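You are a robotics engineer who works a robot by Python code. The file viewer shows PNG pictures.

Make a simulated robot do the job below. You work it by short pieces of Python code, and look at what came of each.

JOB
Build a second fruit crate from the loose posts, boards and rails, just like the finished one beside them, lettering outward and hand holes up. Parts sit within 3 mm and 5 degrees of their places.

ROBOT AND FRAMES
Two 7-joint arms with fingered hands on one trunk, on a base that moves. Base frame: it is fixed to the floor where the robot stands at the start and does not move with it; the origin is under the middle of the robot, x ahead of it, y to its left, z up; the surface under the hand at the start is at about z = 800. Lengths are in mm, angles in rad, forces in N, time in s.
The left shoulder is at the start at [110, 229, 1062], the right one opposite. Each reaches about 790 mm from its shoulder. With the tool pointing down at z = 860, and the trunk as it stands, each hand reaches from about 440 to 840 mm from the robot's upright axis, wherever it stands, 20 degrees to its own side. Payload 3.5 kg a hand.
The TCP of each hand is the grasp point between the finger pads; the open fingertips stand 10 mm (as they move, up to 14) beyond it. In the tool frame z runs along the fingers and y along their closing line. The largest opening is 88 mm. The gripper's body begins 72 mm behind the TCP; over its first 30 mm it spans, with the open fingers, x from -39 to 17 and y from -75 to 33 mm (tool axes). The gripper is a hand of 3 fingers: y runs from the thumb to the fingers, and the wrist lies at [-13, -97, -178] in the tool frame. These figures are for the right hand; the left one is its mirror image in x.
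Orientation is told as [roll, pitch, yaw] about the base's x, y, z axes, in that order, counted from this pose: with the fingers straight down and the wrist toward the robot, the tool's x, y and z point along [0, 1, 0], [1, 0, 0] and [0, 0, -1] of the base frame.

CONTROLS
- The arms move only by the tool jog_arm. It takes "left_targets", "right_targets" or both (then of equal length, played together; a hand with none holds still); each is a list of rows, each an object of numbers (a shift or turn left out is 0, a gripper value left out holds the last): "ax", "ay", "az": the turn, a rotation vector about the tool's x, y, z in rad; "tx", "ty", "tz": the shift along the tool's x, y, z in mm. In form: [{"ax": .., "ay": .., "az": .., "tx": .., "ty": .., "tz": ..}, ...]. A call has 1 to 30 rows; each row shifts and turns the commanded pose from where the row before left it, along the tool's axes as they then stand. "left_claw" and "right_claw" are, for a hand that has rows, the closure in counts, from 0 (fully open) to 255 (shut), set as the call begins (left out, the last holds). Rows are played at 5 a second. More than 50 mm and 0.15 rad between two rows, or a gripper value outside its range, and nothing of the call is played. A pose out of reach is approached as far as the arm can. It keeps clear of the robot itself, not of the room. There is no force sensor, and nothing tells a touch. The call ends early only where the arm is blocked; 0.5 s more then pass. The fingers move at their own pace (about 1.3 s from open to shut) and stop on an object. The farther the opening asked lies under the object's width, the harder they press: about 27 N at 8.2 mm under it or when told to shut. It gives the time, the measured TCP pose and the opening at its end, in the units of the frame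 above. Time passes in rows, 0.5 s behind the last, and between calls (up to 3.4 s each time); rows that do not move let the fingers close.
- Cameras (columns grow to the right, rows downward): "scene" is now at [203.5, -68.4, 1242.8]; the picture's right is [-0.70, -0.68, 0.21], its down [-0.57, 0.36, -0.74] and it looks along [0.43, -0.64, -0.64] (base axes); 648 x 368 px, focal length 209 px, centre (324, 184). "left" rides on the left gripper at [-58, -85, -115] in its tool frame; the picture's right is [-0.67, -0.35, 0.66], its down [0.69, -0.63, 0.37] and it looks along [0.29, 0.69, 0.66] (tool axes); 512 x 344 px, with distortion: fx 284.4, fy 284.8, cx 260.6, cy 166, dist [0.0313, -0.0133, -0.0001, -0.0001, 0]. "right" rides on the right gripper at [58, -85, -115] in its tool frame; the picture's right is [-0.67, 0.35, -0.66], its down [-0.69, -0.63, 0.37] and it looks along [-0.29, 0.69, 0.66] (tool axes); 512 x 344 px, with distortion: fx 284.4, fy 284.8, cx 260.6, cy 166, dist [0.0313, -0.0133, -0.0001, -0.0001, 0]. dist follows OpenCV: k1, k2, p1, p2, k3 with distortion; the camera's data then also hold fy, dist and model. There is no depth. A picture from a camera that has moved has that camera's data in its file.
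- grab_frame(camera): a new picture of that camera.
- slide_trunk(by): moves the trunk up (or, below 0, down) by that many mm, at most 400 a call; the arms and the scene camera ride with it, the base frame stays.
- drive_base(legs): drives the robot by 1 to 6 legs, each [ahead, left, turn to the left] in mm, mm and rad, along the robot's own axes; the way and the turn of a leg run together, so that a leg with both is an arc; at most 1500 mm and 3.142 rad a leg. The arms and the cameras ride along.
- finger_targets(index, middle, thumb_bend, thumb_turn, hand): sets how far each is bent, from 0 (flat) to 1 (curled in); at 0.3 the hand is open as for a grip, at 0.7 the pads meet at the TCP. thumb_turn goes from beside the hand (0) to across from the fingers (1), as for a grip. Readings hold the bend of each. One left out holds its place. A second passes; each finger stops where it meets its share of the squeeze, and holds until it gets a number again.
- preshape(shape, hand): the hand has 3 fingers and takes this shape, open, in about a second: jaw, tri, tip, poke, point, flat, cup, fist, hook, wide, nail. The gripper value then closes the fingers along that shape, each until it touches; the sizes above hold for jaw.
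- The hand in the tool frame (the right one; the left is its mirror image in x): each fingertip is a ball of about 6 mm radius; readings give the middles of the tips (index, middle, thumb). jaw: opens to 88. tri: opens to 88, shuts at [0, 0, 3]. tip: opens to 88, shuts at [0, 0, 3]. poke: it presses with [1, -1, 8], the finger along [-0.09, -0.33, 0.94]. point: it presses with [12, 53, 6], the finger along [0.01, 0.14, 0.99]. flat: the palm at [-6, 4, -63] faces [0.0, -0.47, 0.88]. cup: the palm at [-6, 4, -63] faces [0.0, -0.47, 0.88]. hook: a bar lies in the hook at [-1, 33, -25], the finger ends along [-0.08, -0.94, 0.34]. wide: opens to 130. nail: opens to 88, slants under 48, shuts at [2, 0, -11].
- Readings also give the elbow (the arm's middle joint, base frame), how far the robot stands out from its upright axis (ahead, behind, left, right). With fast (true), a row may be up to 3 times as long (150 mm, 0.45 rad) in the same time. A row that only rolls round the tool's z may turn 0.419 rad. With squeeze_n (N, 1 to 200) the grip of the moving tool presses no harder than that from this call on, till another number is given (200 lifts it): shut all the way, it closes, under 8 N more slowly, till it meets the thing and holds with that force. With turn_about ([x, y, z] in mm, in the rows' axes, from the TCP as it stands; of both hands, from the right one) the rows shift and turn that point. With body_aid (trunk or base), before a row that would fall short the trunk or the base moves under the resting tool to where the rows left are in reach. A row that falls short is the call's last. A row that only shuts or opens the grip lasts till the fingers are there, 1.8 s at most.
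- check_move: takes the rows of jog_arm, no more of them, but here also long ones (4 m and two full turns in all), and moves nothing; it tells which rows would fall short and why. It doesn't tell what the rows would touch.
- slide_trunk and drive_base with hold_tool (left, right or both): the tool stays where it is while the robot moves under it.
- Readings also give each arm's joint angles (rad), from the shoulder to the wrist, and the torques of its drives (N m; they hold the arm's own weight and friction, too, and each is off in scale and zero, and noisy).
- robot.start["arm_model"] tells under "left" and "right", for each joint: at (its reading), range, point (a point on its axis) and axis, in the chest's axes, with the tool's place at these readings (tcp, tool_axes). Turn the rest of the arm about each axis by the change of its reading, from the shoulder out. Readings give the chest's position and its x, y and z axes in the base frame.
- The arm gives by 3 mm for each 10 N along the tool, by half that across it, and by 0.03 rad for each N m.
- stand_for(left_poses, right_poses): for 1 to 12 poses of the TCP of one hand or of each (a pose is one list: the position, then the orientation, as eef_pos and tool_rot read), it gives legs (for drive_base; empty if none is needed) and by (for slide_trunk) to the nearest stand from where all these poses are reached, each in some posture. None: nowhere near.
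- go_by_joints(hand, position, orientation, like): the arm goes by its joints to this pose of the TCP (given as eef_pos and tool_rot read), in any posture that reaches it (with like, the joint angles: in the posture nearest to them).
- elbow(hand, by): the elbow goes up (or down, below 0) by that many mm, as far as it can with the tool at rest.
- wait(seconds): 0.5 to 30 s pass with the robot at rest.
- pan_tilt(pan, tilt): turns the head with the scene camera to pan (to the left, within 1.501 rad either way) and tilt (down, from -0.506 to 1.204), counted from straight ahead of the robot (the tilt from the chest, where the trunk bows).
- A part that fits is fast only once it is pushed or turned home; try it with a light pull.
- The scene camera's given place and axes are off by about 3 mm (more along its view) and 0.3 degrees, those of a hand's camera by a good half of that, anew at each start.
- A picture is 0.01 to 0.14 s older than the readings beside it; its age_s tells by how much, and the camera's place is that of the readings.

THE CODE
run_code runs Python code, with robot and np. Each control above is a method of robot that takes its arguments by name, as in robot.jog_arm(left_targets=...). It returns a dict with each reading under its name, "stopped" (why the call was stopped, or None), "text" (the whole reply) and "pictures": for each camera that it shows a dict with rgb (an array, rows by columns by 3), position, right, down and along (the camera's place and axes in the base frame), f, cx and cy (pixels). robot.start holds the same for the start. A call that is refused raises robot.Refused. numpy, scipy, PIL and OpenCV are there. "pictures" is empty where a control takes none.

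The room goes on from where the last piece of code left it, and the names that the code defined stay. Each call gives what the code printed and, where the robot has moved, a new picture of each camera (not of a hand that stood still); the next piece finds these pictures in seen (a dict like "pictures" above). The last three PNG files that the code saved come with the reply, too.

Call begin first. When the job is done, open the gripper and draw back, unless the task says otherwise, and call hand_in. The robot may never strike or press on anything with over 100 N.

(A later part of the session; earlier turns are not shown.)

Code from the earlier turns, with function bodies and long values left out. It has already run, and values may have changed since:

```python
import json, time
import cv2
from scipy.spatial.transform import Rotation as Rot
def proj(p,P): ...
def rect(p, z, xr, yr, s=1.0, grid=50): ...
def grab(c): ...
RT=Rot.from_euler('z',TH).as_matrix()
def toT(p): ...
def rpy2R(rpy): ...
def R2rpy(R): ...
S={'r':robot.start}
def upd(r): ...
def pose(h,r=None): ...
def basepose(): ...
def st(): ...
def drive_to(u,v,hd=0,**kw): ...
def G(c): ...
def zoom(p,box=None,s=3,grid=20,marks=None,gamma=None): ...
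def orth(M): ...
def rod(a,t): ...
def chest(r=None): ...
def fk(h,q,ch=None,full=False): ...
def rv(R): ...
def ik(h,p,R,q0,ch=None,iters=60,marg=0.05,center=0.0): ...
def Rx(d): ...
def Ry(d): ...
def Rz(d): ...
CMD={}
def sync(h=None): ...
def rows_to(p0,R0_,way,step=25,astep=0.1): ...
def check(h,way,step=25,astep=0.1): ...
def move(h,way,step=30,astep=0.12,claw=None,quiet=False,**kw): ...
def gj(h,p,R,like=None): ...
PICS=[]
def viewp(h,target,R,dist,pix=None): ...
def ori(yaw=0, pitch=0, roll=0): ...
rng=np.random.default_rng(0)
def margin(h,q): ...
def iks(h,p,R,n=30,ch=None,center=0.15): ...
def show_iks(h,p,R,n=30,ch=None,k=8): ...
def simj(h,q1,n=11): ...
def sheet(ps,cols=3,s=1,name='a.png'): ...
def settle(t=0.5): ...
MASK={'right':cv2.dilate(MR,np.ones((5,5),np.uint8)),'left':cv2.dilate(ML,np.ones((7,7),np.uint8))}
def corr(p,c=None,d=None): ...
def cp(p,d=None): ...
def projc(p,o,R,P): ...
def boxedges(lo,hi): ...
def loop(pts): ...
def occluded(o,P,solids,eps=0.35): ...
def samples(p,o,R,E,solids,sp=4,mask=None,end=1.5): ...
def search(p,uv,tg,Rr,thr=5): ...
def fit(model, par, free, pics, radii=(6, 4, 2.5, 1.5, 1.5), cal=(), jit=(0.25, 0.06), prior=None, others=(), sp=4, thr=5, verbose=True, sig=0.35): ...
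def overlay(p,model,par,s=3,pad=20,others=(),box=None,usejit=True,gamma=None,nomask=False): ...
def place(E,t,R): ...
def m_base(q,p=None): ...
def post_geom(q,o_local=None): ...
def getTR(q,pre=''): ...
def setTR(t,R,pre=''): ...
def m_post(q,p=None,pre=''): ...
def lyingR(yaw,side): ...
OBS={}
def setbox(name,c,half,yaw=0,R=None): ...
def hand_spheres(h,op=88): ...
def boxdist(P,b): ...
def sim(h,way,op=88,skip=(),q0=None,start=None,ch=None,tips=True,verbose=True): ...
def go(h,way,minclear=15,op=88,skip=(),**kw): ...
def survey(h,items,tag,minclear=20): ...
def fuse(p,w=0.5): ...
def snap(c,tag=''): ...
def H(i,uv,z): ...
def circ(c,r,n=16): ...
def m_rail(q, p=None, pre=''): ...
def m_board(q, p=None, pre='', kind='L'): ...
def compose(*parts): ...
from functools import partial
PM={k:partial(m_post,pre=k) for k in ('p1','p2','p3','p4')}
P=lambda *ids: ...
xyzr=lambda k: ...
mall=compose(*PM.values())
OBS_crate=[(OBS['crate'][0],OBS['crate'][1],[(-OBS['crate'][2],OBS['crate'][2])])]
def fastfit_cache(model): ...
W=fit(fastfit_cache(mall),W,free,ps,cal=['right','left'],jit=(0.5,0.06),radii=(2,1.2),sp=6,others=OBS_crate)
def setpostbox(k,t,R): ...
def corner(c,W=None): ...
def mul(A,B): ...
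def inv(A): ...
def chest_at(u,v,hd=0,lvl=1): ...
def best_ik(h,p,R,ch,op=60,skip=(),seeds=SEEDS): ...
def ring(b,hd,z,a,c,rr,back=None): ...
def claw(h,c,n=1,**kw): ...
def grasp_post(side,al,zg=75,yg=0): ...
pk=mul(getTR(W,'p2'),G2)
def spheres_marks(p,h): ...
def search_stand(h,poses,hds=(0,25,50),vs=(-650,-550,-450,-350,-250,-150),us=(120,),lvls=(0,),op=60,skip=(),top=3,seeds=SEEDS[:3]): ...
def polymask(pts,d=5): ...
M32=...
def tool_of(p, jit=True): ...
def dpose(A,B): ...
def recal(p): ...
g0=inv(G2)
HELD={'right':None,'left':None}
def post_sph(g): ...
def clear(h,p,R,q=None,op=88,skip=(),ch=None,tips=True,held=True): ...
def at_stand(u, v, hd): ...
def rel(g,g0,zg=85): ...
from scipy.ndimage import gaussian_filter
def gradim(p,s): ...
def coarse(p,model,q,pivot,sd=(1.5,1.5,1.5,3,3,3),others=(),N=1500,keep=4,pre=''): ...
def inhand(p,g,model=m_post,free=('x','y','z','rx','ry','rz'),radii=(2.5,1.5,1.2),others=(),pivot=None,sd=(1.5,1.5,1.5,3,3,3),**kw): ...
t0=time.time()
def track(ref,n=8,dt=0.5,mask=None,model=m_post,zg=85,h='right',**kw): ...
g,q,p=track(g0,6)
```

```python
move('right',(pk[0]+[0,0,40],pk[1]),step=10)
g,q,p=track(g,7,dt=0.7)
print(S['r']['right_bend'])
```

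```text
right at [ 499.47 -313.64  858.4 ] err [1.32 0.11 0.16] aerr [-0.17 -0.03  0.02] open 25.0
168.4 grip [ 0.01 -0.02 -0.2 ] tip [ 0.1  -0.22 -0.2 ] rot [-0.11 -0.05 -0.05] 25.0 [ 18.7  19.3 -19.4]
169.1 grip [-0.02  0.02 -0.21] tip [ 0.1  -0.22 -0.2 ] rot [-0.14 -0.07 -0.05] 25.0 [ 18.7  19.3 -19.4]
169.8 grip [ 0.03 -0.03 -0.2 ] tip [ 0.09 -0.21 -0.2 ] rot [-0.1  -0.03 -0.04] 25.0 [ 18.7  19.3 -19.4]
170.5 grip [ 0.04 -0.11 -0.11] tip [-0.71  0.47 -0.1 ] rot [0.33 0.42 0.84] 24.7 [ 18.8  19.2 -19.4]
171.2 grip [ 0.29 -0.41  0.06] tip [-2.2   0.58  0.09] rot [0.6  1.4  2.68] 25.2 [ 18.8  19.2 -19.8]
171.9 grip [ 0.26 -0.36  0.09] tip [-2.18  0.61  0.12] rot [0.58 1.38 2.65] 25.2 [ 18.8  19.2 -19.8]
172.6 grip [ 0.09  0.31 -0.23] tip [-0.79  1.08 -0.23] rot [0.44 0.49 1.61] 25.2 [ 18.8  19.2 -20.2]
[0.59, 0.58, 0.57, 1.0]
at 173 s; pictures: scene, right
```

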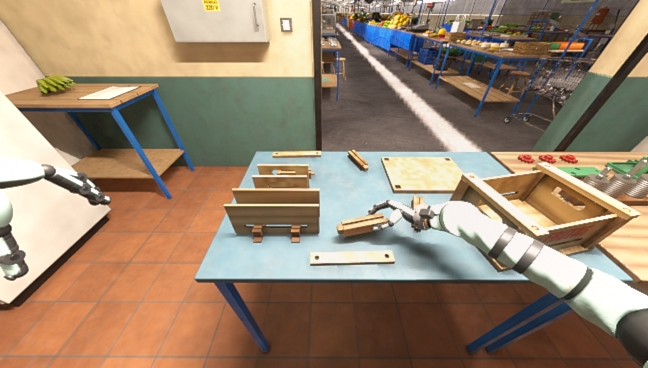

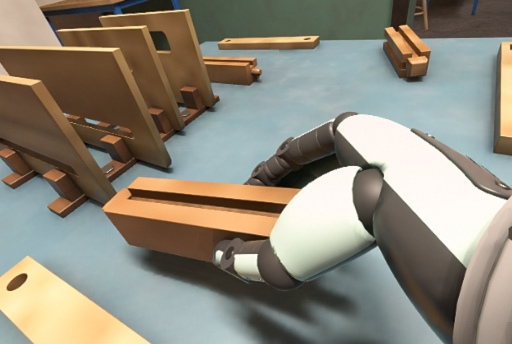

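```python
move('right',(pk[0]+[0,0,20],pk[1]),step=10)
r=upd(robot.finger_targets(index=0.62,middle=0.61,thumb_bend=0.60,hand='right'))
print(r['text'][:50],r['right_bend'],r['right_fingertips'],r['right_opening'])
g,q,p=track(g,10,dt=0.7)
```

```text
right at [ 497.97 -311.11  839.1 ] err [-0.19  2.64  0.86] aerr [-0.11 -0.02 -0.04] open 25.2
t: 174.6
left_eef_pos: [291.9, 20.0, 1119.6]
left_ [0.54, 0.56, 0.57, 1.0] [[5.8, 22.0, 4.3], [-8.9, 21.7, 4.1], [0.2, -19.3, 1.6]] 26.6
175.3 grip [-1.15 -3.45  0.52] tip [  2.91 -14.37   1.2 ] rot [-6.18 -2.38 -1.38] 28.8 [ 20.3  17.  -23.2]
176.0 grip [-0.06 -2.45  0.22] tip [  2.01 -13.47   0.85] rot [-6.2  -1.5  -5.93] 27.3 [ 22.   16.5 -20. ]
176.7 grip [ 2.78 -1.83 -0.39] tip [  7.05 -12.34   0.25] rot [-5.81 -2.81 -7.49] 26.4 [ 24.8  19.2 -17. ]
177.4 grip [ 2.82 -1.86 -0.43] tip [  7.03 -12.38   0.21] rot [-5.81 -2.78 -7.53] 26.4 [ 24.8  19.2 -17. ]
178.1 grip [ 2.81 -1.85 -0.42] tip [  7.02 -12.38   0.22] rot [-5.82 -2.78 -7.53] 26.4 [ 24.8  19.2 -17. ]
178.8 grip [ 2.82 -1.88 -0.46] tip [  7.05 -12.4    0.18] rot [-5.82 -2.79 -7.54] 26.4 [ 24.8  19.2 -17. ]
179.5 grip [ 2.81 -1.86 -0.43] tip [  7.03 -12.38   0.21] rot [-5.81 -2.79 -7.53] 26.4 [ 24.8  19.2 -17. ]
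180.2 grip [ 2.78 -1.81 -0.36] tip [  7.   -12.33   0.28] rot [-5.81 -2.79 -7.51] 26.4 [ 24.8  19.2 -17. ]
180.9 grip [ 2.81 -1.87 -0.47] tip [  7.05 -12.41   0.17] rot [-5.83 -2.8  -7.54] 26.4 [ 24.8  19.2 -17. ]
181.6 grip [ 2.79 -1.83 -0.49] tip [  7.06 -12.44   0.16] rot [-5.86 -2.82 -7.54] 26.4 [ 24.8  19.2 -17. ]
at 182 s; pictures: scene, right
```

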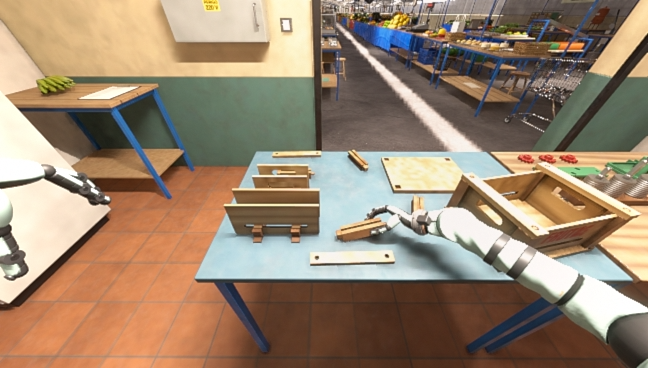

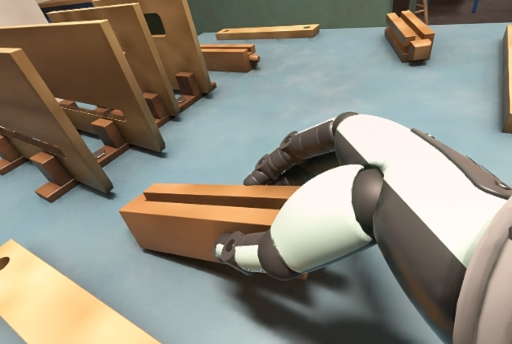

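```python
T=tool_of(p,False); tp,Rp=mul(T,g); print(tp,Rp[:,2],(tp+Rp@[0,0,85]))
dz=815.8-(tp+Rp@[0,0,85])[2]; print(dz)
move('right',(CMD['right'][0]+[0,0,dz],CMD['right'][1]),step=4)
claw('right',70,n=3); HELD['right']=None
move('right',(CMD['right'][0]+[0,0,45],CMD['right'][1]),step=10); settle()
p=snap('right','p2'); p['mask']=M32|MASK['right']
def relocate(k,p,sd=(3,0.1,3,0.1,3,0.1),others=()):
    global W
    p.pop('jit',None)
    q,sc=coarse(p,PM[k],W,(0,0,60),sd,others,pre=k)
    t,R=getTR(q,k); t[2]=815.4; yaw=np.degrees(np.arctan2(R[1,2],R[0,2]))
    W=dict(W,**setTR(t,lyingR(yaw,'left'),k))
    rest=[PM[j] for j in PM if j!=k]
    W=fit(compose(PM[k],*rest),W,[k+'x',k+'y',k+'rz'],[p],jit=(0.5,0.06),radii=(2.5,1.5,1.2),others=others)
    setpostbox(k,*getTR(W,k))
relocate('p2',p)
overlay(p,PM['p2'],W,s=800).save('a.png')
```

```text
[ 488.93 -228.62  816.86] [ 0.14 -0.97  0.18] [ 501.21 -311.4   831.76]
-15.960952472188865
right at [ 497.54 -312.24  823.6 ] err [-0.61  1.51  1.32] aerr [ 0.14 -0.09 -0.04] open 26.0
right at [ 497.4  -313.25  867.4 ] err [-0.76  0.49  0.12] aerr [-0.11 -0.02  0.02] open 63.5
n 1012 med|r| 0.18 inl 0.96 p2x=487.20(0.08) p2y=-228.23(0.19) p2rz=-0.03(0.08)
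at 186 s; pictures: scene, right, a.png
```

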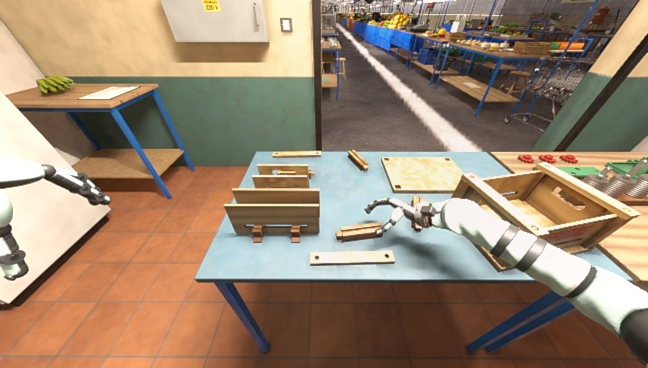

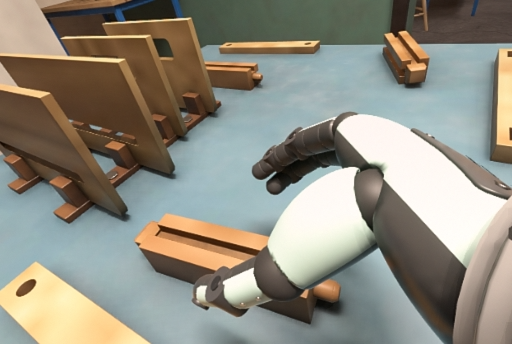

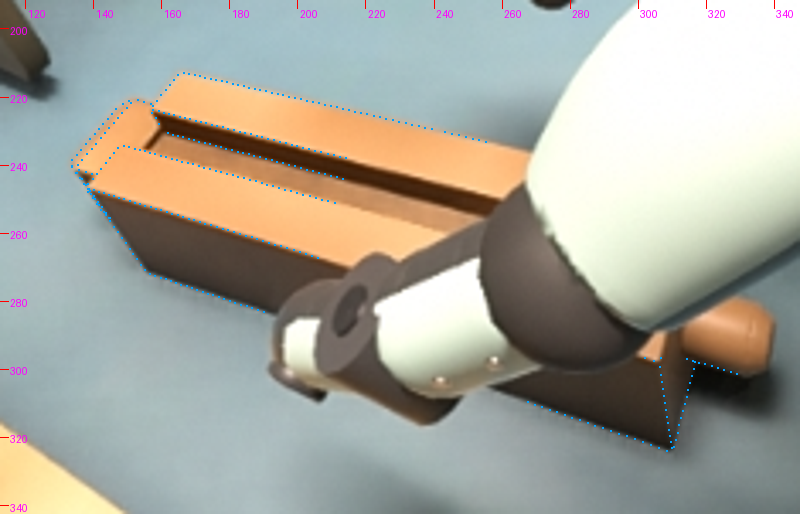

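```python
recal(p)
ZG=66
G2=grasp_post(1,52,ZG); g0=inv(G2); pk=mul(getTR(W,'p2'),G2)
move('right',[(pk[0]+[0,0,35],pk[1]),(pk[0]+[0,0,0.3],pk[1])],step=10); settle()
r=claw('right',140); r=claw('right',190,n=5)
print(r['right_opening'],r['right_fingertips'],r['right_bend'])
move('right',(pk[0]+[0,0,20],pk[1]),step=8)
g,q,p=track(g0,10,dt=0.7,zg=ZG)
```

```text
right at [ 498.37 -294.03  818.9 ] err [0.61 0.81 0.17] aerr [0.24 0.1  0.07] open 63.5
27.0 [[5.4, 19.0, 2.3], [-9.1, 20.2, 3.3], [0.3, -19.7, 2.9]] [0.58, 0.57, 0.57, 1.0]
right at [ 498.01 -293.1   839.5 ] err [0.26 1.74 1.07] aerr [ 0.19  0.09 -0.04] open 26.1
193.7 grip [ 0.44 -0.68  0.35] tip [-0.86 -3.59  0.41] rot [-2.04  0.91 -0.17] 26.6 [ 19.   19.3 -19.7]
194.4 grip [ 0.41 -0.63  0.36] tip [-0.84 -3.61  0.42] rot [-2.09  0.87 -0.15] 26.6 [ 19.   19.3 -19.7]
195.1 grip [ 0.4  -0.62  0.36] tip [-0.83 -3.62  0.42] rot [-2.1   0.86 -0.15] 26.6 [ 19.   19.3 -19.7]
195.8 grip [ 0.35 -0.54  0.37] tip [-0.88 -3.52  0.43] rot [-2.08  0.86 -0.07] 26.6 [ 19.   19.3 -19.7]
196.5 grip [ 0.38 -0.59  0.36] tip [-0.84 -3.61  0.42] rot [-2.11  0.85 -0.14] 26.6 [ 19.   19.3 -19.7]
197.2 grip [ 0.42 -0.65  0.35] tip [-0.84 -3.61  0.42] rot [-2.07  0.88 -0.16] 26.6 [ 19.   19.3 -19.7]
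197.9 grip [ 0.37 -0.56  0.37] tip [-0.85 -3.6   0.43] rot [-2.12  0.85 -0.11] 26.6 [ 19.   19.3 -19.7]
198.6 grip [ 0.42 -0.65  0.35] tip [-0.85 -3.6   0.41] rot [-2.07  0.89 -0.15] 26.6 [ 19.   19.3 -19.7]
199.3 grip [ 0.41 -0.63  0.35] tip [-0.83 -3.62  0.42] rot [-2.09  0.87 -0.15] 26.6 [ 19.   19.3 -19.7]
200.0 grip [ 0.42 -0.65  0.35] tip [-0.85 -3.61  0.42] rot [-2.07  0.88 -0.15] 26.6 [ 19.   19.3 -19.7]
at 200 s; pictures: scene, right
```

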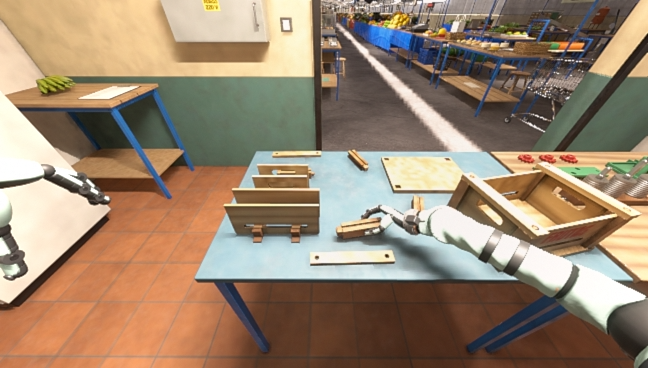

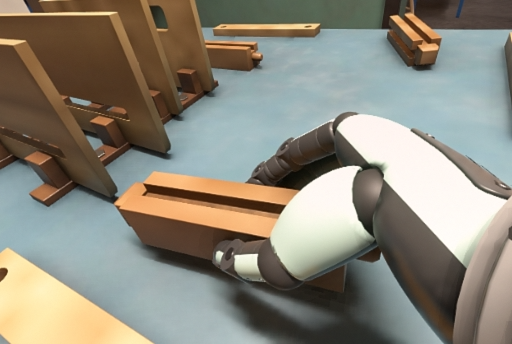

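```python
GH=g; HELD['right']=post_sph(g); OBS.pop('p2')
go('right',(pk[0]+[0,0,230],pk[1]),op=30,skip=('held',),minclear=10,step=20)
drive_to(110,-520,np.radians(22)); sync(); st()
tg=mul(corner('FR'),inv(GH))
way=[(tg[0]+[-80,80,140],tg[1]),(tg[0]+[0,0,50],tg[1])]
sim('right',way,op=30); print(check('right',way+[tg])[:200])
sim('right',way+[tg],op=30,skip=('held',))
```

```text
right at [ 498.03 -296.2  1049.  ] err [ 0.27 -1.36  0.57] aerr [ 0.19  0.09 -0.04] open 26.6
left [ 304.12 -110.56 1119.4 ] rpy [ 0.4  -0.17 22.26] open 87.8 q [ 2.19  2.1  -1.25  2.5   2.35 -1.75  1.46] elb [ -30.71   -9.   1203.4 ]
right [ 674.74 -411.1  1049.4 ] rpy [52.25 -0.06 30.91] open 26.6 q [ 1.26  1.22 -0.81  1.8   1.96 -0.82  1.14] elb [ 542.35 -841.96 1099.3 ]
base (array([ 103.21, -516.09]), np.float64(0.38551914291880923)) out [626.0, 248.0, 595.0, 537.0] trunk [-185.0, 270.0] chest [ 133.08 -503.23 1106.1 ] t 206.2
sim clear (32.0, 'held', 'plate', array([ 884., -716.,  934.])) margin 0.75 err 0.000 q [ 0.91  1.22 -0.39  1.09  2.11 -1.19 -1.26]
every row is in reach
right fingertips at the last pose, as now bent (base frame): [[575.0, -966.0, 879.0], [587.0, -970.0, 888.0], [564.0, -1004.0, 882.0]]
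sim clear (13.5, 'elbow', 'crate', array([ 884., -716.,  884.])) margin 0.75 err 0.000 q [ 0.84  1.15 -0.38  1.05  2.08 -1.12 -1.36]
at 206 s; pictures: scene, right, left
```

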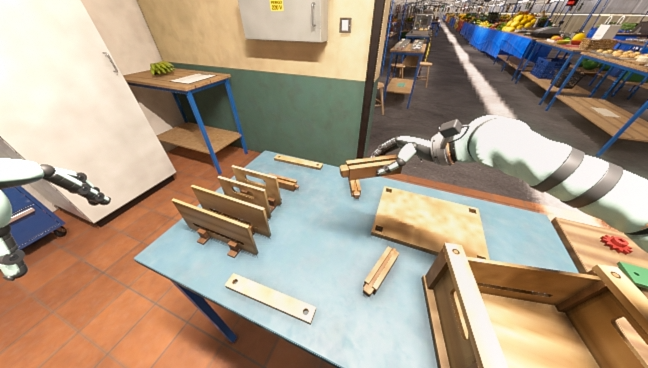

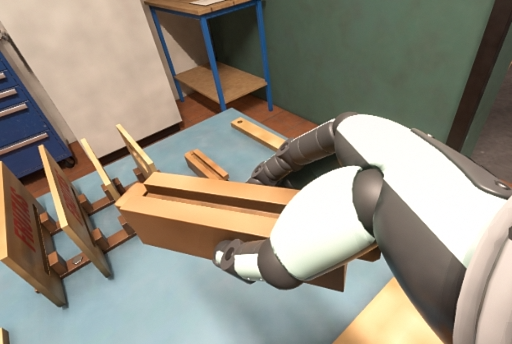

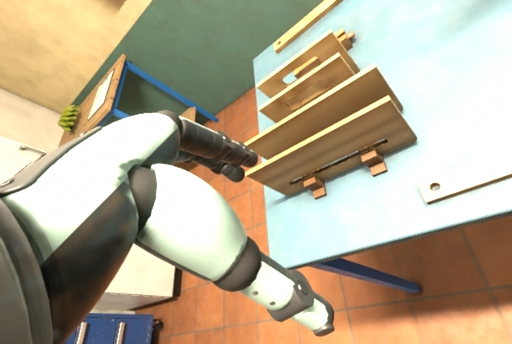

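```python
upd(robot.pan_tilt(pan=-0.45,tilt=0.5))
def now_clear(h='right',skip=()): return clear(h,*pose(h),S['r'][h+'_joint angles'],S['r'][h+'_opening'],skip)
def elbow(h,by):
    r=upd(robot.elbow(hand=h,by=by)); print('elbow',RT.T@np.array(r[h+'_elbow']),np.array(r[h+'_joint angles'])); return r
go('right',way[0],op=30,step=20,astep=0.08); st(); print(now_clear())
sim('right',[way[1],tg],op=30,skip=('held',))
```

```text
right at [ 804.39 -635.55 1023.  ] err [ 0.53  0.29 -0.91] aerr [-0.03 -0.17 -0.03] open 26.9
left [ 303.93 -111.17 1119.1 ] rpy [ 0.4  -0.17 22.15] open 87.8 q [ 2.19  2.1  -1.25  2.5   2.35 -1.75  1.46] elb [ -30.08  -10.37 1202.9 ]
right [ 804.39 -635.55 1023.  ] rpy [-36.1   -0.86  90.04] open 26.9 q [ 0.94  1.42 -0.43  1.63  1.97 -1.14 -0.71] elb [ 493.19 -910.32 1097.2 ]
base (array([ 103.21, -516.09]), np.float64(0.38351914291880923)) out [634.0, 248.0, 595.0, 577.0] trunk [-185.0, 270.0] chest [ 132.82 -503.66 1106.2 ] t 213.1
(88.1, 'elbow', 'crate')
sim clear (11.5, 'elbow', 'crate', array([ 884., -716.,  884.])) margin 0.76 err 0.000 q [ 0.84  1.14 -0.37  1.05  2.07 -1.13 -1.36]
at 213 s; pictures: scene, right
```

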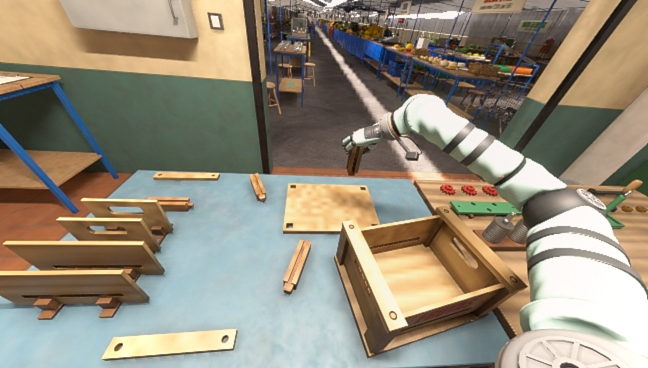

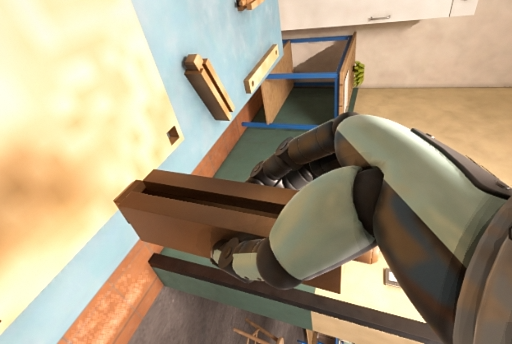

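```python
elbow('right',60)
p=snap('right','held'); p['mask']=M32; g,q=inhand(p,GH); print(*rel(g,GH,ZG)); GH=g
tg=mul(corner('FR'),inv(GH))
go('right',[(tg[0]+[0,0,60],tg[1]),(tg[0]+[0,0,30],tg[1])],op=30,step=15,minclear=8); settle(); print(now_clear(skip=('held',)))
def meas_post(c,gg,h='right',mask=None,others=None,show=True,sd=(1,1,1,2,2,2)):
    p=snap(h,'ins'+c); p['mask']=M32 if mask is None else mask
    g,q=inhand(p,gg,sd=sd); sol=m_post(q)[1]
    ref=compose(m_base,*[PM[k] for k in (others or [])])
    fit(ref,W,[],[p],jit=(0.7,0.1),radii=(3,2,1.2),others=sol+OBS_crate,sp=3)
    T=tool_of(p); Pp=mul(T,g); C=corner(c)
    tip=Pp[0]+Pp[1]@[0,0,-16.1]
    print('tip-hole',tip-C[0],'rot',np.degrees(rv(Pp[1]@C[1].T)),'tool-cmd',dpose(T,CMD[h]))
    if show:
        qq=dict(W,**setTR(*Pp)); u=proj(cp(p),C[0])[0]
        overlay(p,compose(m_post,ref),qq,s=5,box=(max(0,u[0]-60),max(0,u[1]-70),u[0]+150,min(344,u[1]+70))).save('a.png')
    return p,g,T,Pp
p,g,T,Pp=meas_post('FR',GH,others=['p3','r2'])
```

```text
elbow [ 484.84 -914.81 1158.3 ] [ 1.27  1.59 -0.95  1.65  2.12 -0.88 -0.85]
n 263 med|r| 0.20 inl 0.97 x=809.37(0.14) y=-633.76(0.11) z=954.76(0.11) rx=-0.22(0.17) ry=0.33(0.29) rz=-0.43(0.21)
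grip [ 0.81 -0.83 -0.98] tip [ 1.05  0.17 -0.97] rot [ 0.7  -0.17 -0.73]
right at [ 884.95 -716.77  914.6 ] err [ 1.92 -0.08 -0.24] aerr [-0.14 -0.1   0.03] open 25.3
(76.2, 'elbow', 'crate')
n 288 med|r| 0.19 inl 0.97 x=889.05(0.13) y=-715.73(0.10) z=846.47(0.10) rx=-0.15(0.20) ry=0.32(0.30) rz=0.47(0.19)
n 489 med|r| 0.15 inl 0.99 
tip-hole [ 1.19 -0.33 12.53] rot [-0.78  0.72  0.05] tool-cmd [ 1.8   0.7  -1.03  0.   -0.09  0.05]
at 218 s; pictures: scene, right, a.png
```

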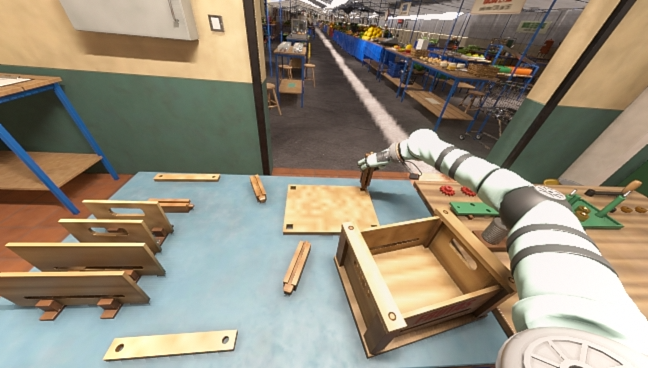

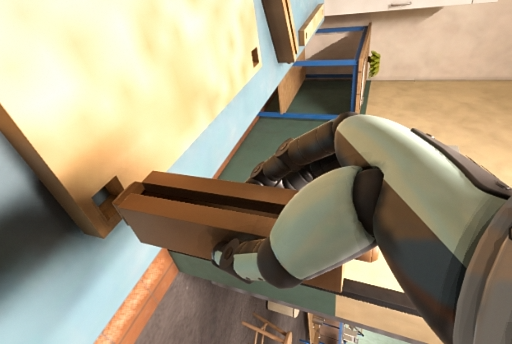

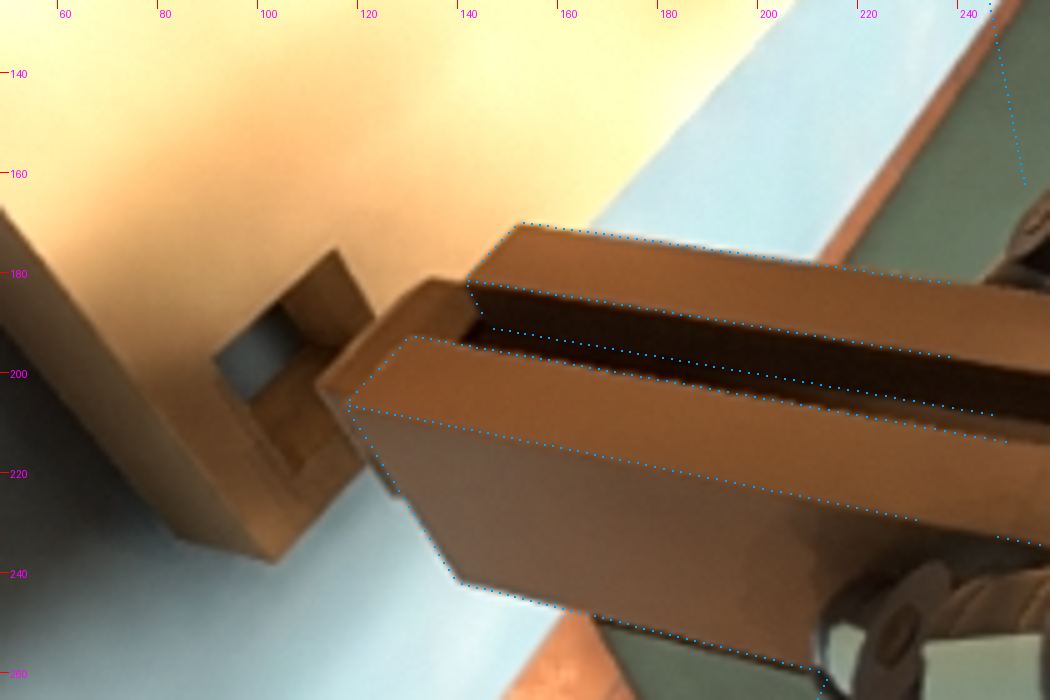

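```python
def meas_post(c,gg,h='right',mask=None,others=None,show=True,sd=(1,1,1,2,2,2)):
    p=snap(h,'ins'+c); p['mask']=M32 if mask is None else mask
    ref=compose(m_base,*[PM[k] for k in (others or [])])
    g,q=inhand(p,gg,sd=sd,others=m_base(W)[1]); sol=m_post(q)[1]
    fit(ref,W,[],[p],jit=(0.7,0.1),radii=(3,2,1.2),others=sol+OBS_crate,sp=3)
    T=tool_of(p); Pp=mul(T,g); C=corner(c)
    tip=Pp[0]+Pp[1]@[0,0,-16.1]
    print('tip-hole',tip-C[0],'rot',np.degrees(rv(Pp[1]@C[1].T)),'tool-cmd',dpose(T,CMD[h]),'slip',dpose(g,gg))
    if show:
        qq=dict(W,**setTR(*Pp,'h')); u=proj(cp(p),C[0])[0]
        overlay(p,compose(partial(m_post,pre='h'),ref),qq,s=4,box=(max(0,u[0]-60),max(0,u[1]-70),u[0]+150,min(344,u[1]+70))).save('a.png')
    return p,g,T,Pp
def servo(h,cur,want,step=4,**kw):
    # move the commanded pose by the rigid motion that takes cur to want
    D=mul(want,inv(cur)); return move(h,mul(D,CMD[h]),step=step,astep=0.03,**kw)
C=corner('FR')
servo('right',Pp,(C[0]+[0,0,19],C[1])); settle()
p,g,T,Pp=meas_post('FR',g,others=['p3','r2'])
```

```text
right at [ 881.37 -717.5   904.4 ] err [ 0.62  0.03 -0.71] aerr [ 0.01 -0.11  0.01] open 25.3
n 282 med|r| 0.16 inl 0.98 x=887.39(0.15) y=-715.82(0.12) z=837.18(0.10) rx=0.12(0.21) ry=-0.23(0.32) rz=-0.22(0.20)
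n 502 med|r| 0.14 inl 0.99 
tip-hole [-0.12 -0.03  3.7 ] rot [ 0.27 -0.14 -0.06] tool-cmd [ 1.68  0.47 -0.25  0.21 -0.17  0.12] slip [ 0.07 -0.11 -0.11  0.03 -0.07  0.13]
at 219 s; pictures: scene, right, a.png
```

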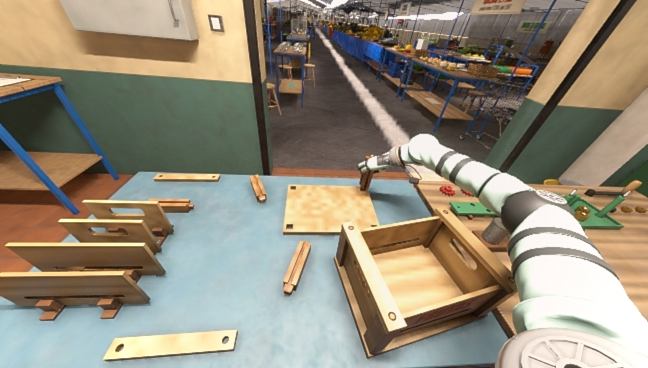

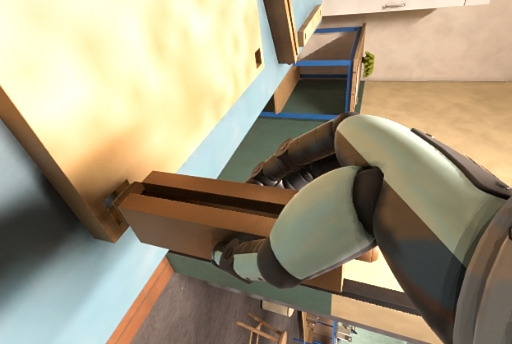

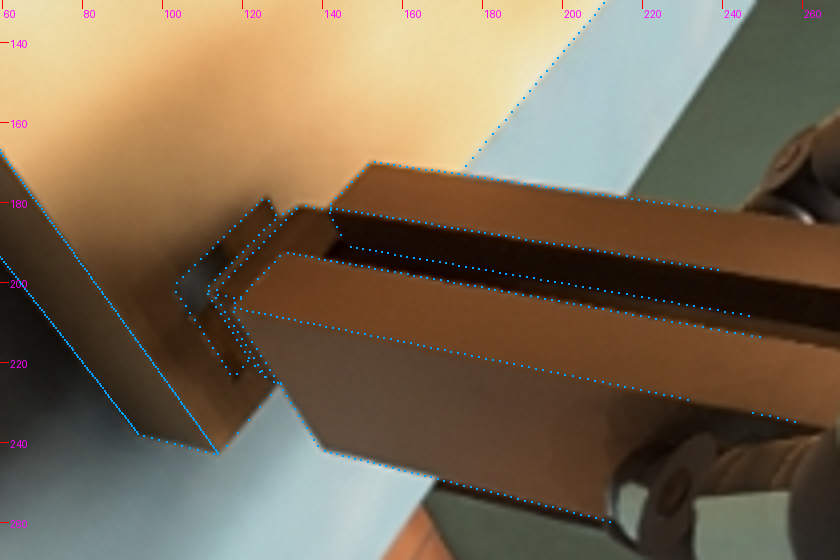

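```python
def shift(h,d,step=2,**kw): return move(h,(CMD[h][0]+np.array(d,float),CMD[h][1]),step=step,**kw)
shift('right',(0,0,-11)); settle()
p,g,T,Pp=meas_post('FR',g,others=['p3','r2'])
```

```text
right at [ 883.87 -716.76  895.  ] err [3.12 0.77 0.89] aerr [ 0.12 -0.23  0.06] open 25.3
n 247 med|r| 0.19 inl 0.98 x=887.64(0.18) y=-715.13(0.13) z=826.09(0.10) rx=0.03(0.24) ry=-0.04(0.37) rz=-0.11(0.20)
n 531 med|r| 0.14 inl 0.97 
tip-hole [ 0.41  0.38 -7.38] rot [ 0.26 -0.32 -0.09] tool-cmd [ 2.    0.93 -0.32  0.23 -0.19  0.12] slip [-0.11 -0.08  0.09  0.04 -0.15  0.01]
at 221 s; pictures: scene, right, a.png
```

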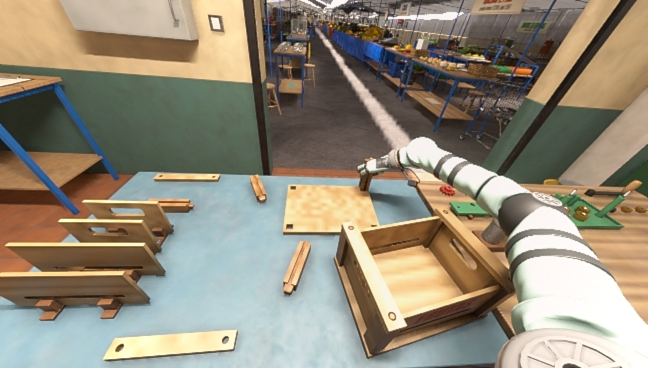

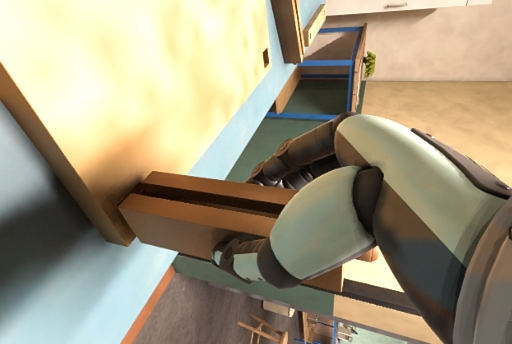

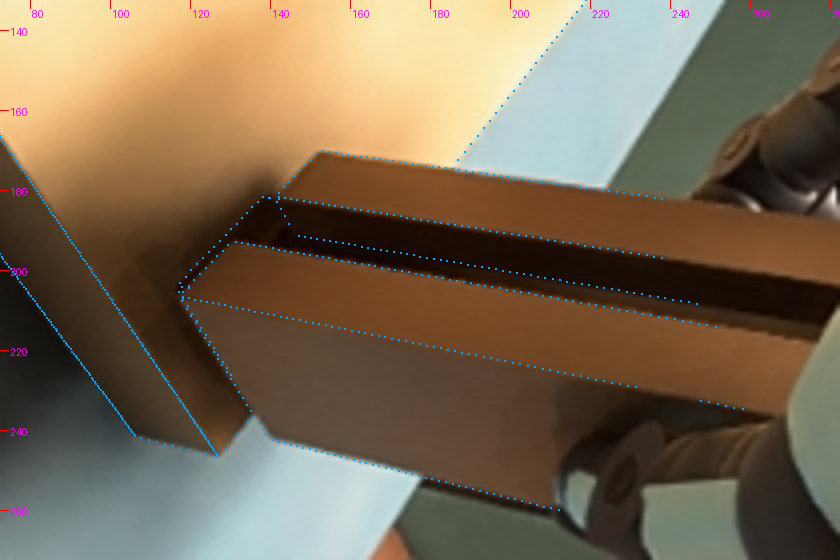

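```python
shift('right',(-0.3,-0.3,-8.7)); settle()
p,g,T,Pp=meas_post('FR',g,others=['p3','r2'],show=False)
shift('right',(0,0,-2),step=1); settle()
p,g,T,Pp=meas_post('FR',g,others=['p3','r2'])
```

```text
right at [ 881.64 -716.54  885.9 ] err [1.2  1.29 0.49] aerr [ 0.12 -0.28  0.  ] open 25.3
n 248 med|r| 0.15 inl 0.98 x=887.35(0.22) y=-715.49(0.16) z=818.15(0.11) rx=0.02(0.26) ry=0.09(0.41) rz=0.09(0.20)
n 535 med|r| 0.16 inl 0.98 
tip-hole [  0.48   0.12 -15.43] rot [-0.05 -0.77  0.  ] tool-cmd [ 1.57  1.32  0.    0.21 -0.26  0.06] slip [-0.66 -0.23  0.11  0.13 -0.37 -0.31]
right at [ 881.36 -715.79  885.1 ] err [0.91 2.03 1.69] aerr [ 0.12 -0.28  0.  ] open 25.3
n 251 med|r| 0.16 inl 0.99 x=887.46(0.22) y=-714.71(0.16) z=817.59(0.09) rx=-0.08(0.24) ry=0.17(0.37) rz=-0.18(0.21)
n 535 med|r| 0.15 inl 0.98 
tip-hole [  0.65   0.19 -15.77] rot [-0.36 -0.32  0.17] tool-cmd [ 2.05  1.75  1.2   0.27 -0.25  0.07] slip [-0.14 -0.32 -0.48  0.2   0.44 -0.34]
at 224 s; pictures: scene, right, a.png
```

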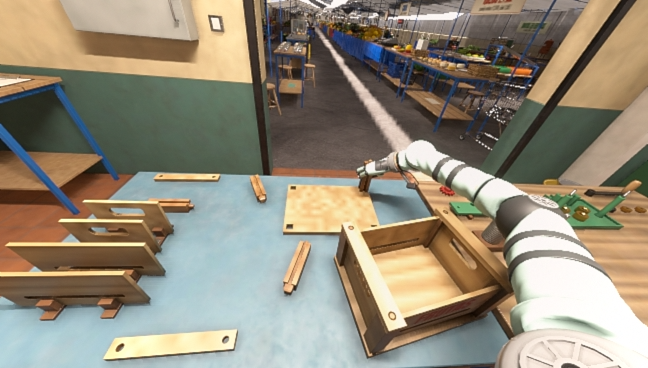

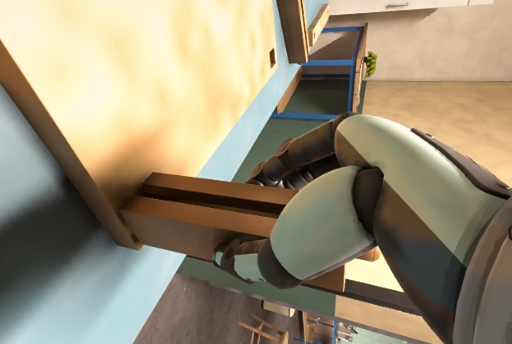

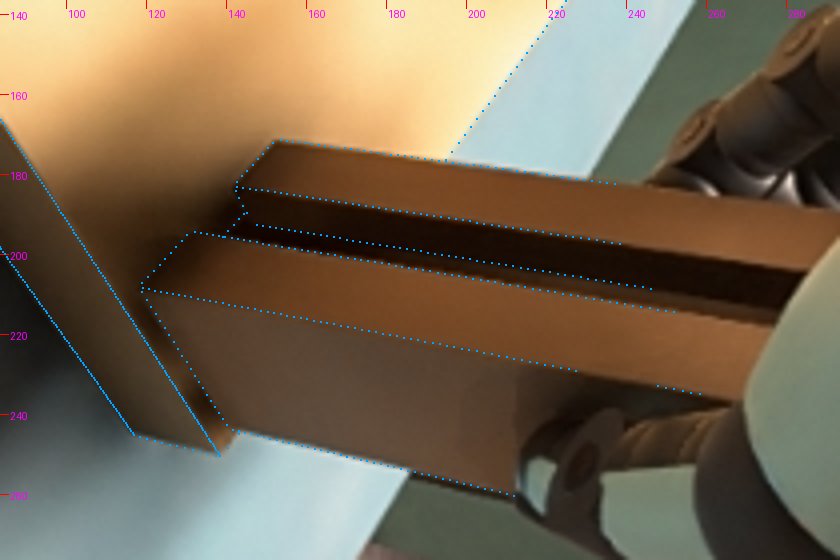

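```python
def release(h,c=70):
    claw(h,150,n=2); claw(h,c,n=2); HELD[h]=None
def backoff(h,d,step=10): return move(h,(CMD[h][0]-CMD[h][1][:,2]*d,CMD[h][1]),step=step)
release('right'); shift('right',(0,0,1)); backoff('right',90); settle()
p=snap('right','FRdone'); p['mask']=M32|MASK['right']
W.update(setTR(*corner('FR'),'p2')); setpostbox('p2',*corner('FR'))
six=lambda k:[k+s for s in ('x','y','z','rx','ry','rz')]
q=fit(compose(m_base,PM['p2']),W,six('p2'),[p],jit=(0.7,0.1),radii=(3,2,1.2),others=OBS_crate); print(corner('FR')[0])
overlay(p,compose(m_base,PM['p2']),q,s=2).save('a.png')
```

```text
right at [ 882.5  -716.53  885.8 ] err [2.05 1.29 1.39] aerr [ 0.12 -0.28  0.  ] open 65.3
right at [ 827.74 -719.56  955.8 ] err [ 1.88  0.87 -0.12] aerr [ 0.12 -0.28  0.  ] open 65.4
n 343 med|r| 0.14 inl 0.99 p2x=889.60(1.78) p2y=-714.66(0.93) p2z=791.19(1.28) p2rx=0.13(0.73) p2ry=-0.22(1.37) p2rz=0.02(0.27)
[ 887.49 -715.39  816.7 ]
at 230 s; pictures: scene, right, a.png
```

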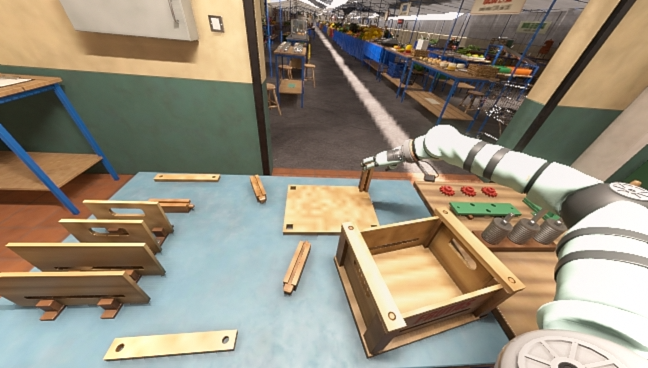

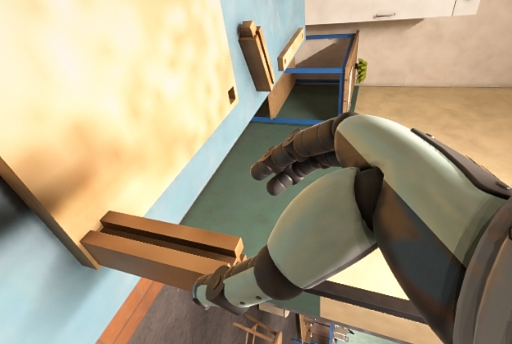

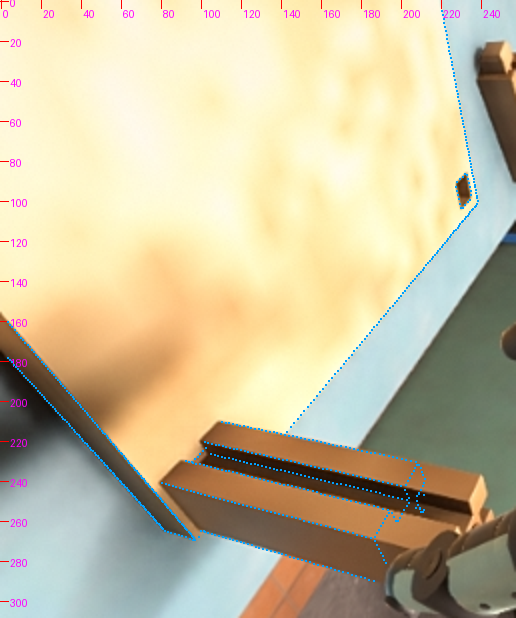

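```python
go('right',(np.array([720,-560,1080.]),ori(30,0)),op=65)
Gt=grasp_post(-1,0,58)
a=mul(getTR(W,'p3'),Gt)
def lay(c,yaw):
    R=lyingR(yaw,'left'); return np.array([c[0],c[1],815.4])-R[:,2]*58,R
L3=lay((790,-310),140); b=mul(L3,Gt)
G3=grasp_post(-1,45,62); c=mul(L3,G3); d=mul(corner('FL'),G3)
for x in (a,b,c,d): print(x[0],np.degrees(R2rpy(x[1])))
o=search_stand('right',[a,b,c,d],hds=(22,35,50),us=(110,),vs=(-450,-350,-250,-170),lvls=(1,),skip=('p3','table','plate'),top=5)
```

```text
right at [ 721.38 -559.12 1080.6 ] err [1.38 0.88 0.6 ] aerr [ 0.19 -0.22  0.28] open 65.4
[ 883.25 -321.47  818.4 ] [  0.     0.   -66.73]
[ 788.85 -309.04  818.4 ] [ 0.  0. 50.]
[ 784.5  -305.38  816.46] [-45.   0.  50.]
[ 887.8  -450.45  881.88] [45.    0.   -0.06]
   hd 35 u 110 v -170 l 1 m0.46 (26.8, 'fa2', 'crate') [ 1.2   1.24 -1.23  1.07  1.6  -1.81  2.54]
   hd 50 u 110 v -350 l 1 m0.46 (47.1, 'elbow', 'b2') [ 1.15  0.3   1.15  1.04 -0.65 -1.88  1.75]
   hd 50 u 110 v -170 l 1 m0.41 (30.1, 'elbow', 'p1') [ 0.88  1.66 -1.22  1.29  1.71 -1.58  2.55]
   hd 50 u 110 v -250 l 1 m0.31 (20.4, 'elbow', 'crate') [ 1.08  1.5  -1.3   1.24  1.75 -1.76  2.69]
   hd 35 u 110 v -250 l 1 m0.51 (5.1, 'elbow', 'crate') [ 1.19  0.24  0.96  0.93 -0.55 -1.84  1.73]
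at 233 s; pictures: scene, right
```

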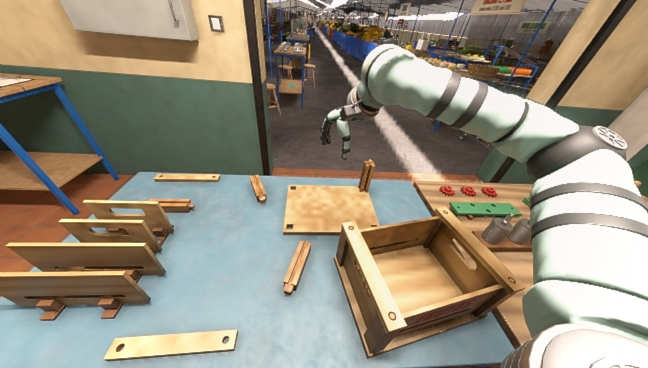

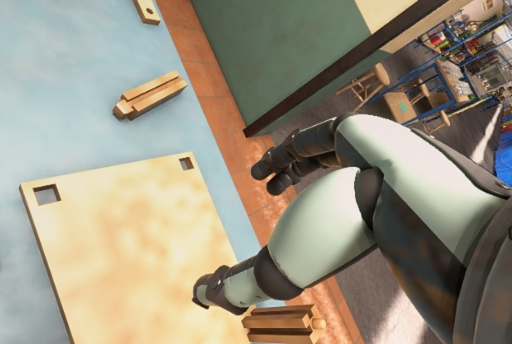

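```python
drive_to(110,-200,np.radians(35)); sync(); upd(robot.pan_tilt(pan=-0.9,tilt=0.5)); st()
Gt=grasp_post(-1,-12,58)
a=mul(getTR(W,'p3'),Gt); b=mul(L3,Gt)
up=lambda T,d:(T[0]+np.array([0,0,d],float),T[1])
sim('right',[up(a,200),up(a,70),a,up(a,40),up(b,40),b],op=60,skip=('p3','table'))
print(check('right',[up(a,200),up(a,70),a,up(a,40),up(b,40),b])[:200])
go('right',[up(a,200),up(a,80)],op=65); settle(); st(); print(now_clear())
p=snap('right','p3'); p['mask']=M32|MASK['right']
relocate('p3',p,sd=(1,0.1,1,0.1,1,0.1))
overlay(p,mall,W,s=2,box=(0,0,512,344)).save('a.png')
```

```text
left [ 213.64  243.75 1120.2 ] rpy [ 0.34 -0.23 35.32] open 87.8 q [ 2.2   2.1  -1.28  2.5   2.33 -1.74  1.46] elb [-139.28  269.91 1204.2 ]
right [ 722.17  -97.68 1080.9 ] rpy [ 0.11 -0.23 43.52] open 65.4 q [ 1.66  1.45 -1.07  1.84  1.9  -1.5   1.12] elb [ 593.42 -447.88 1193.3 ]
base (array([ 110.08, -197.47]), np.float64(0.6145191429188093)) out [620.0, 242.0, 596.0, 547.0] trunk [-188.0, 267.0] chest [ 135.56 -179.87 1107.6 ] t 237.3
sim clear (56.0, 'f2', 'plate', array([ 883., -322.,  819.])) margin 0.21 err 0.000 q [ 0.97  1.67 -1.33  1.49  2.66 -0.59 -0.57]
every row is in reach
right fingertips at the last pose, as now bent (base frame): [[657.0, -550.0, 816.0], [664.0, -562.0, 814.0], [592.0, -592.0, 816.0]]
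right at [ 883.93 -323.19  898.6 ] err [ 1.29 -1.46 -0.05] aerr [-0.    0.15  0.07] open 65.4
left [ 215.42  243.58 1119.5 ] rpy [ 0.34 -0.23 35.32] open 87.8 q [ 2.2   2.1  -1.27  2.5   2.34 -1.74  1.46] elb [-138.13  269.71 1202.3 ]
right [ 883.8  -323.14  898.9 ] rpy [ 11.92   0.06 -66.49] open 65.4 q [ 1.45  1.41 -1.45  1.39  1.65 -1.79  2.79] elb [ 598.36 -452.1  1144.3 ]
base (array([ 110.08, -197.47]), np.float64(0.6145191429188093)) out [633.0, 242.0, 595.0, 604.0] trunk [-188.0, 267.0] chest [ 135.82 -178.59 1106.7 ] t 242.5
(60.3, 'mid', 'p3')
n 375 med|r| 0.17 inl 0.96 p3x=828.51(0.29) p3y=-345.07(0.23) p3rz=-0.03(0.10)
at 242 s; pictures: scene, right, left, a.png
```

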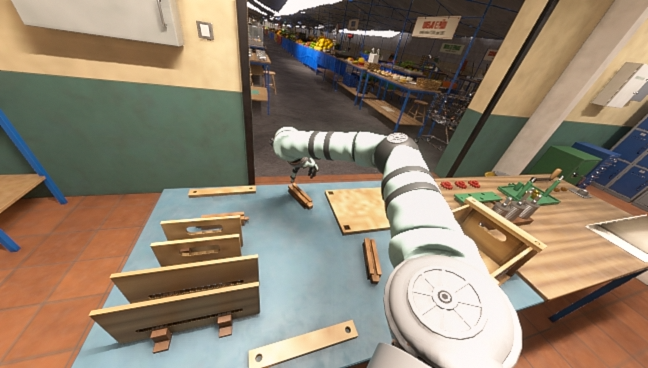

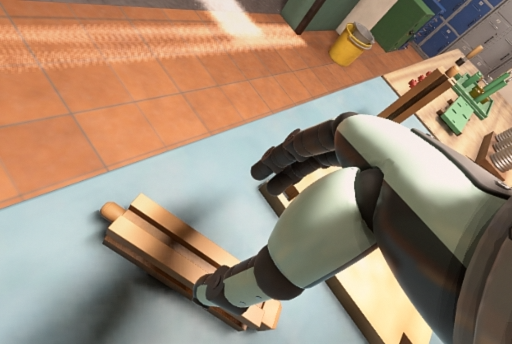

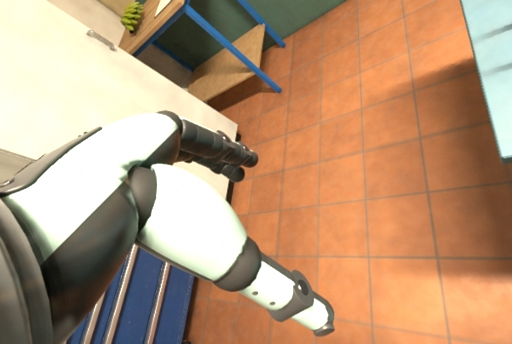

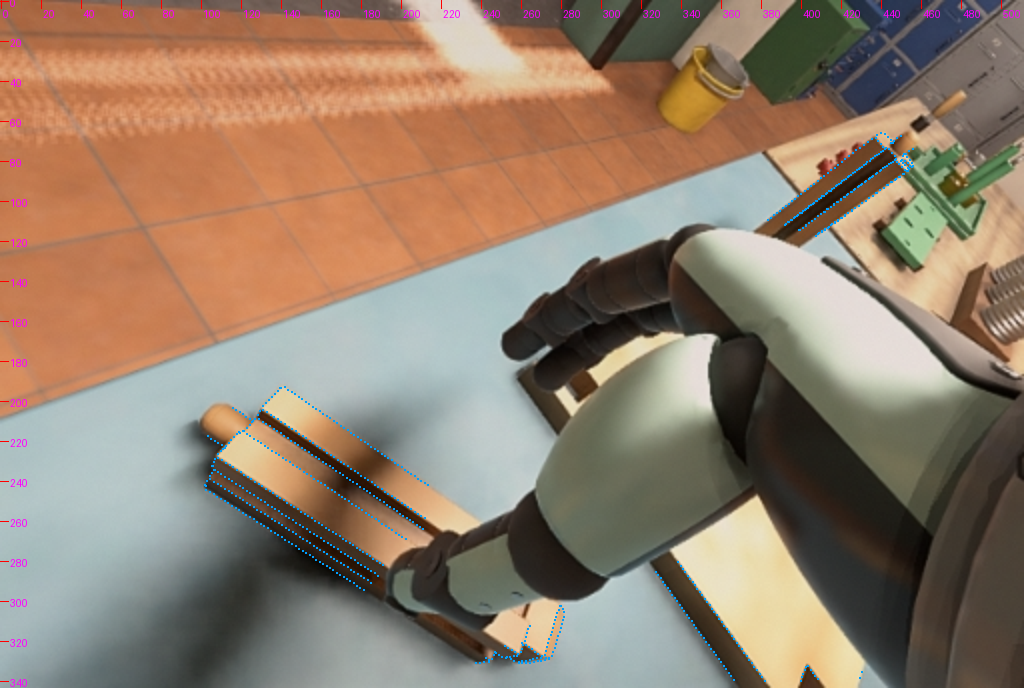

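```python
recal(p); a=mul(getTR(W,'p3'),Gt)
go('right',[up(a,30),up(a,0.3)],op=65,skip=('p3','table'),step=10); settle()
r=claw('right',140); r=claw('right',190,n=5)
print(r['right_opening'],r['right_fingertips'],r['right_bend'])
move('right',up(a,20),step=8)
g,q,p=track(inv(Gt),3,dt=0.7,zg=58)
overlay(p,m_post,q,s=700).save('a.png')
```

```text
right at [ 882.42 -323.45  818.4 ] err [-0.12 -1.68 -0.55] aerr [0.04 0.05 0.01] open 65.4
27.0 [[4.8, 18.2, 3.2], [-9.2, 18.8, 3.0], [-0.5, -19.4, 2.2]] [0.59, 0.59, 0.57, 1.0]
right at [ 882.35 -323.26  837.6 ] err [-0.19 -1.5  -1.05] aerr [0.04 0.05 0.07] open 26.0
250.2 grip [0.47 0.52 0.56] tip [-0.67  0.25  0.57] rot [-0.19  0.89  2.33] 27.1 [ 18.2  18.8 -19.4]
250.9 grip [0.34 0.49 0.71] tip [-0.66 -0.19  0.72] rot [-0.51  0.79  2.55] 26.1 [ 18.2  18.8 -19.4]
251.6 grip [0.47 0.23 0.74] tip [-0.54  0.86  0.75] rot [0.51 0.77 2.77] 25.8 [ 18.2  18.8 -19.4]
at 252 s; pictures: scene, right, a.png
```

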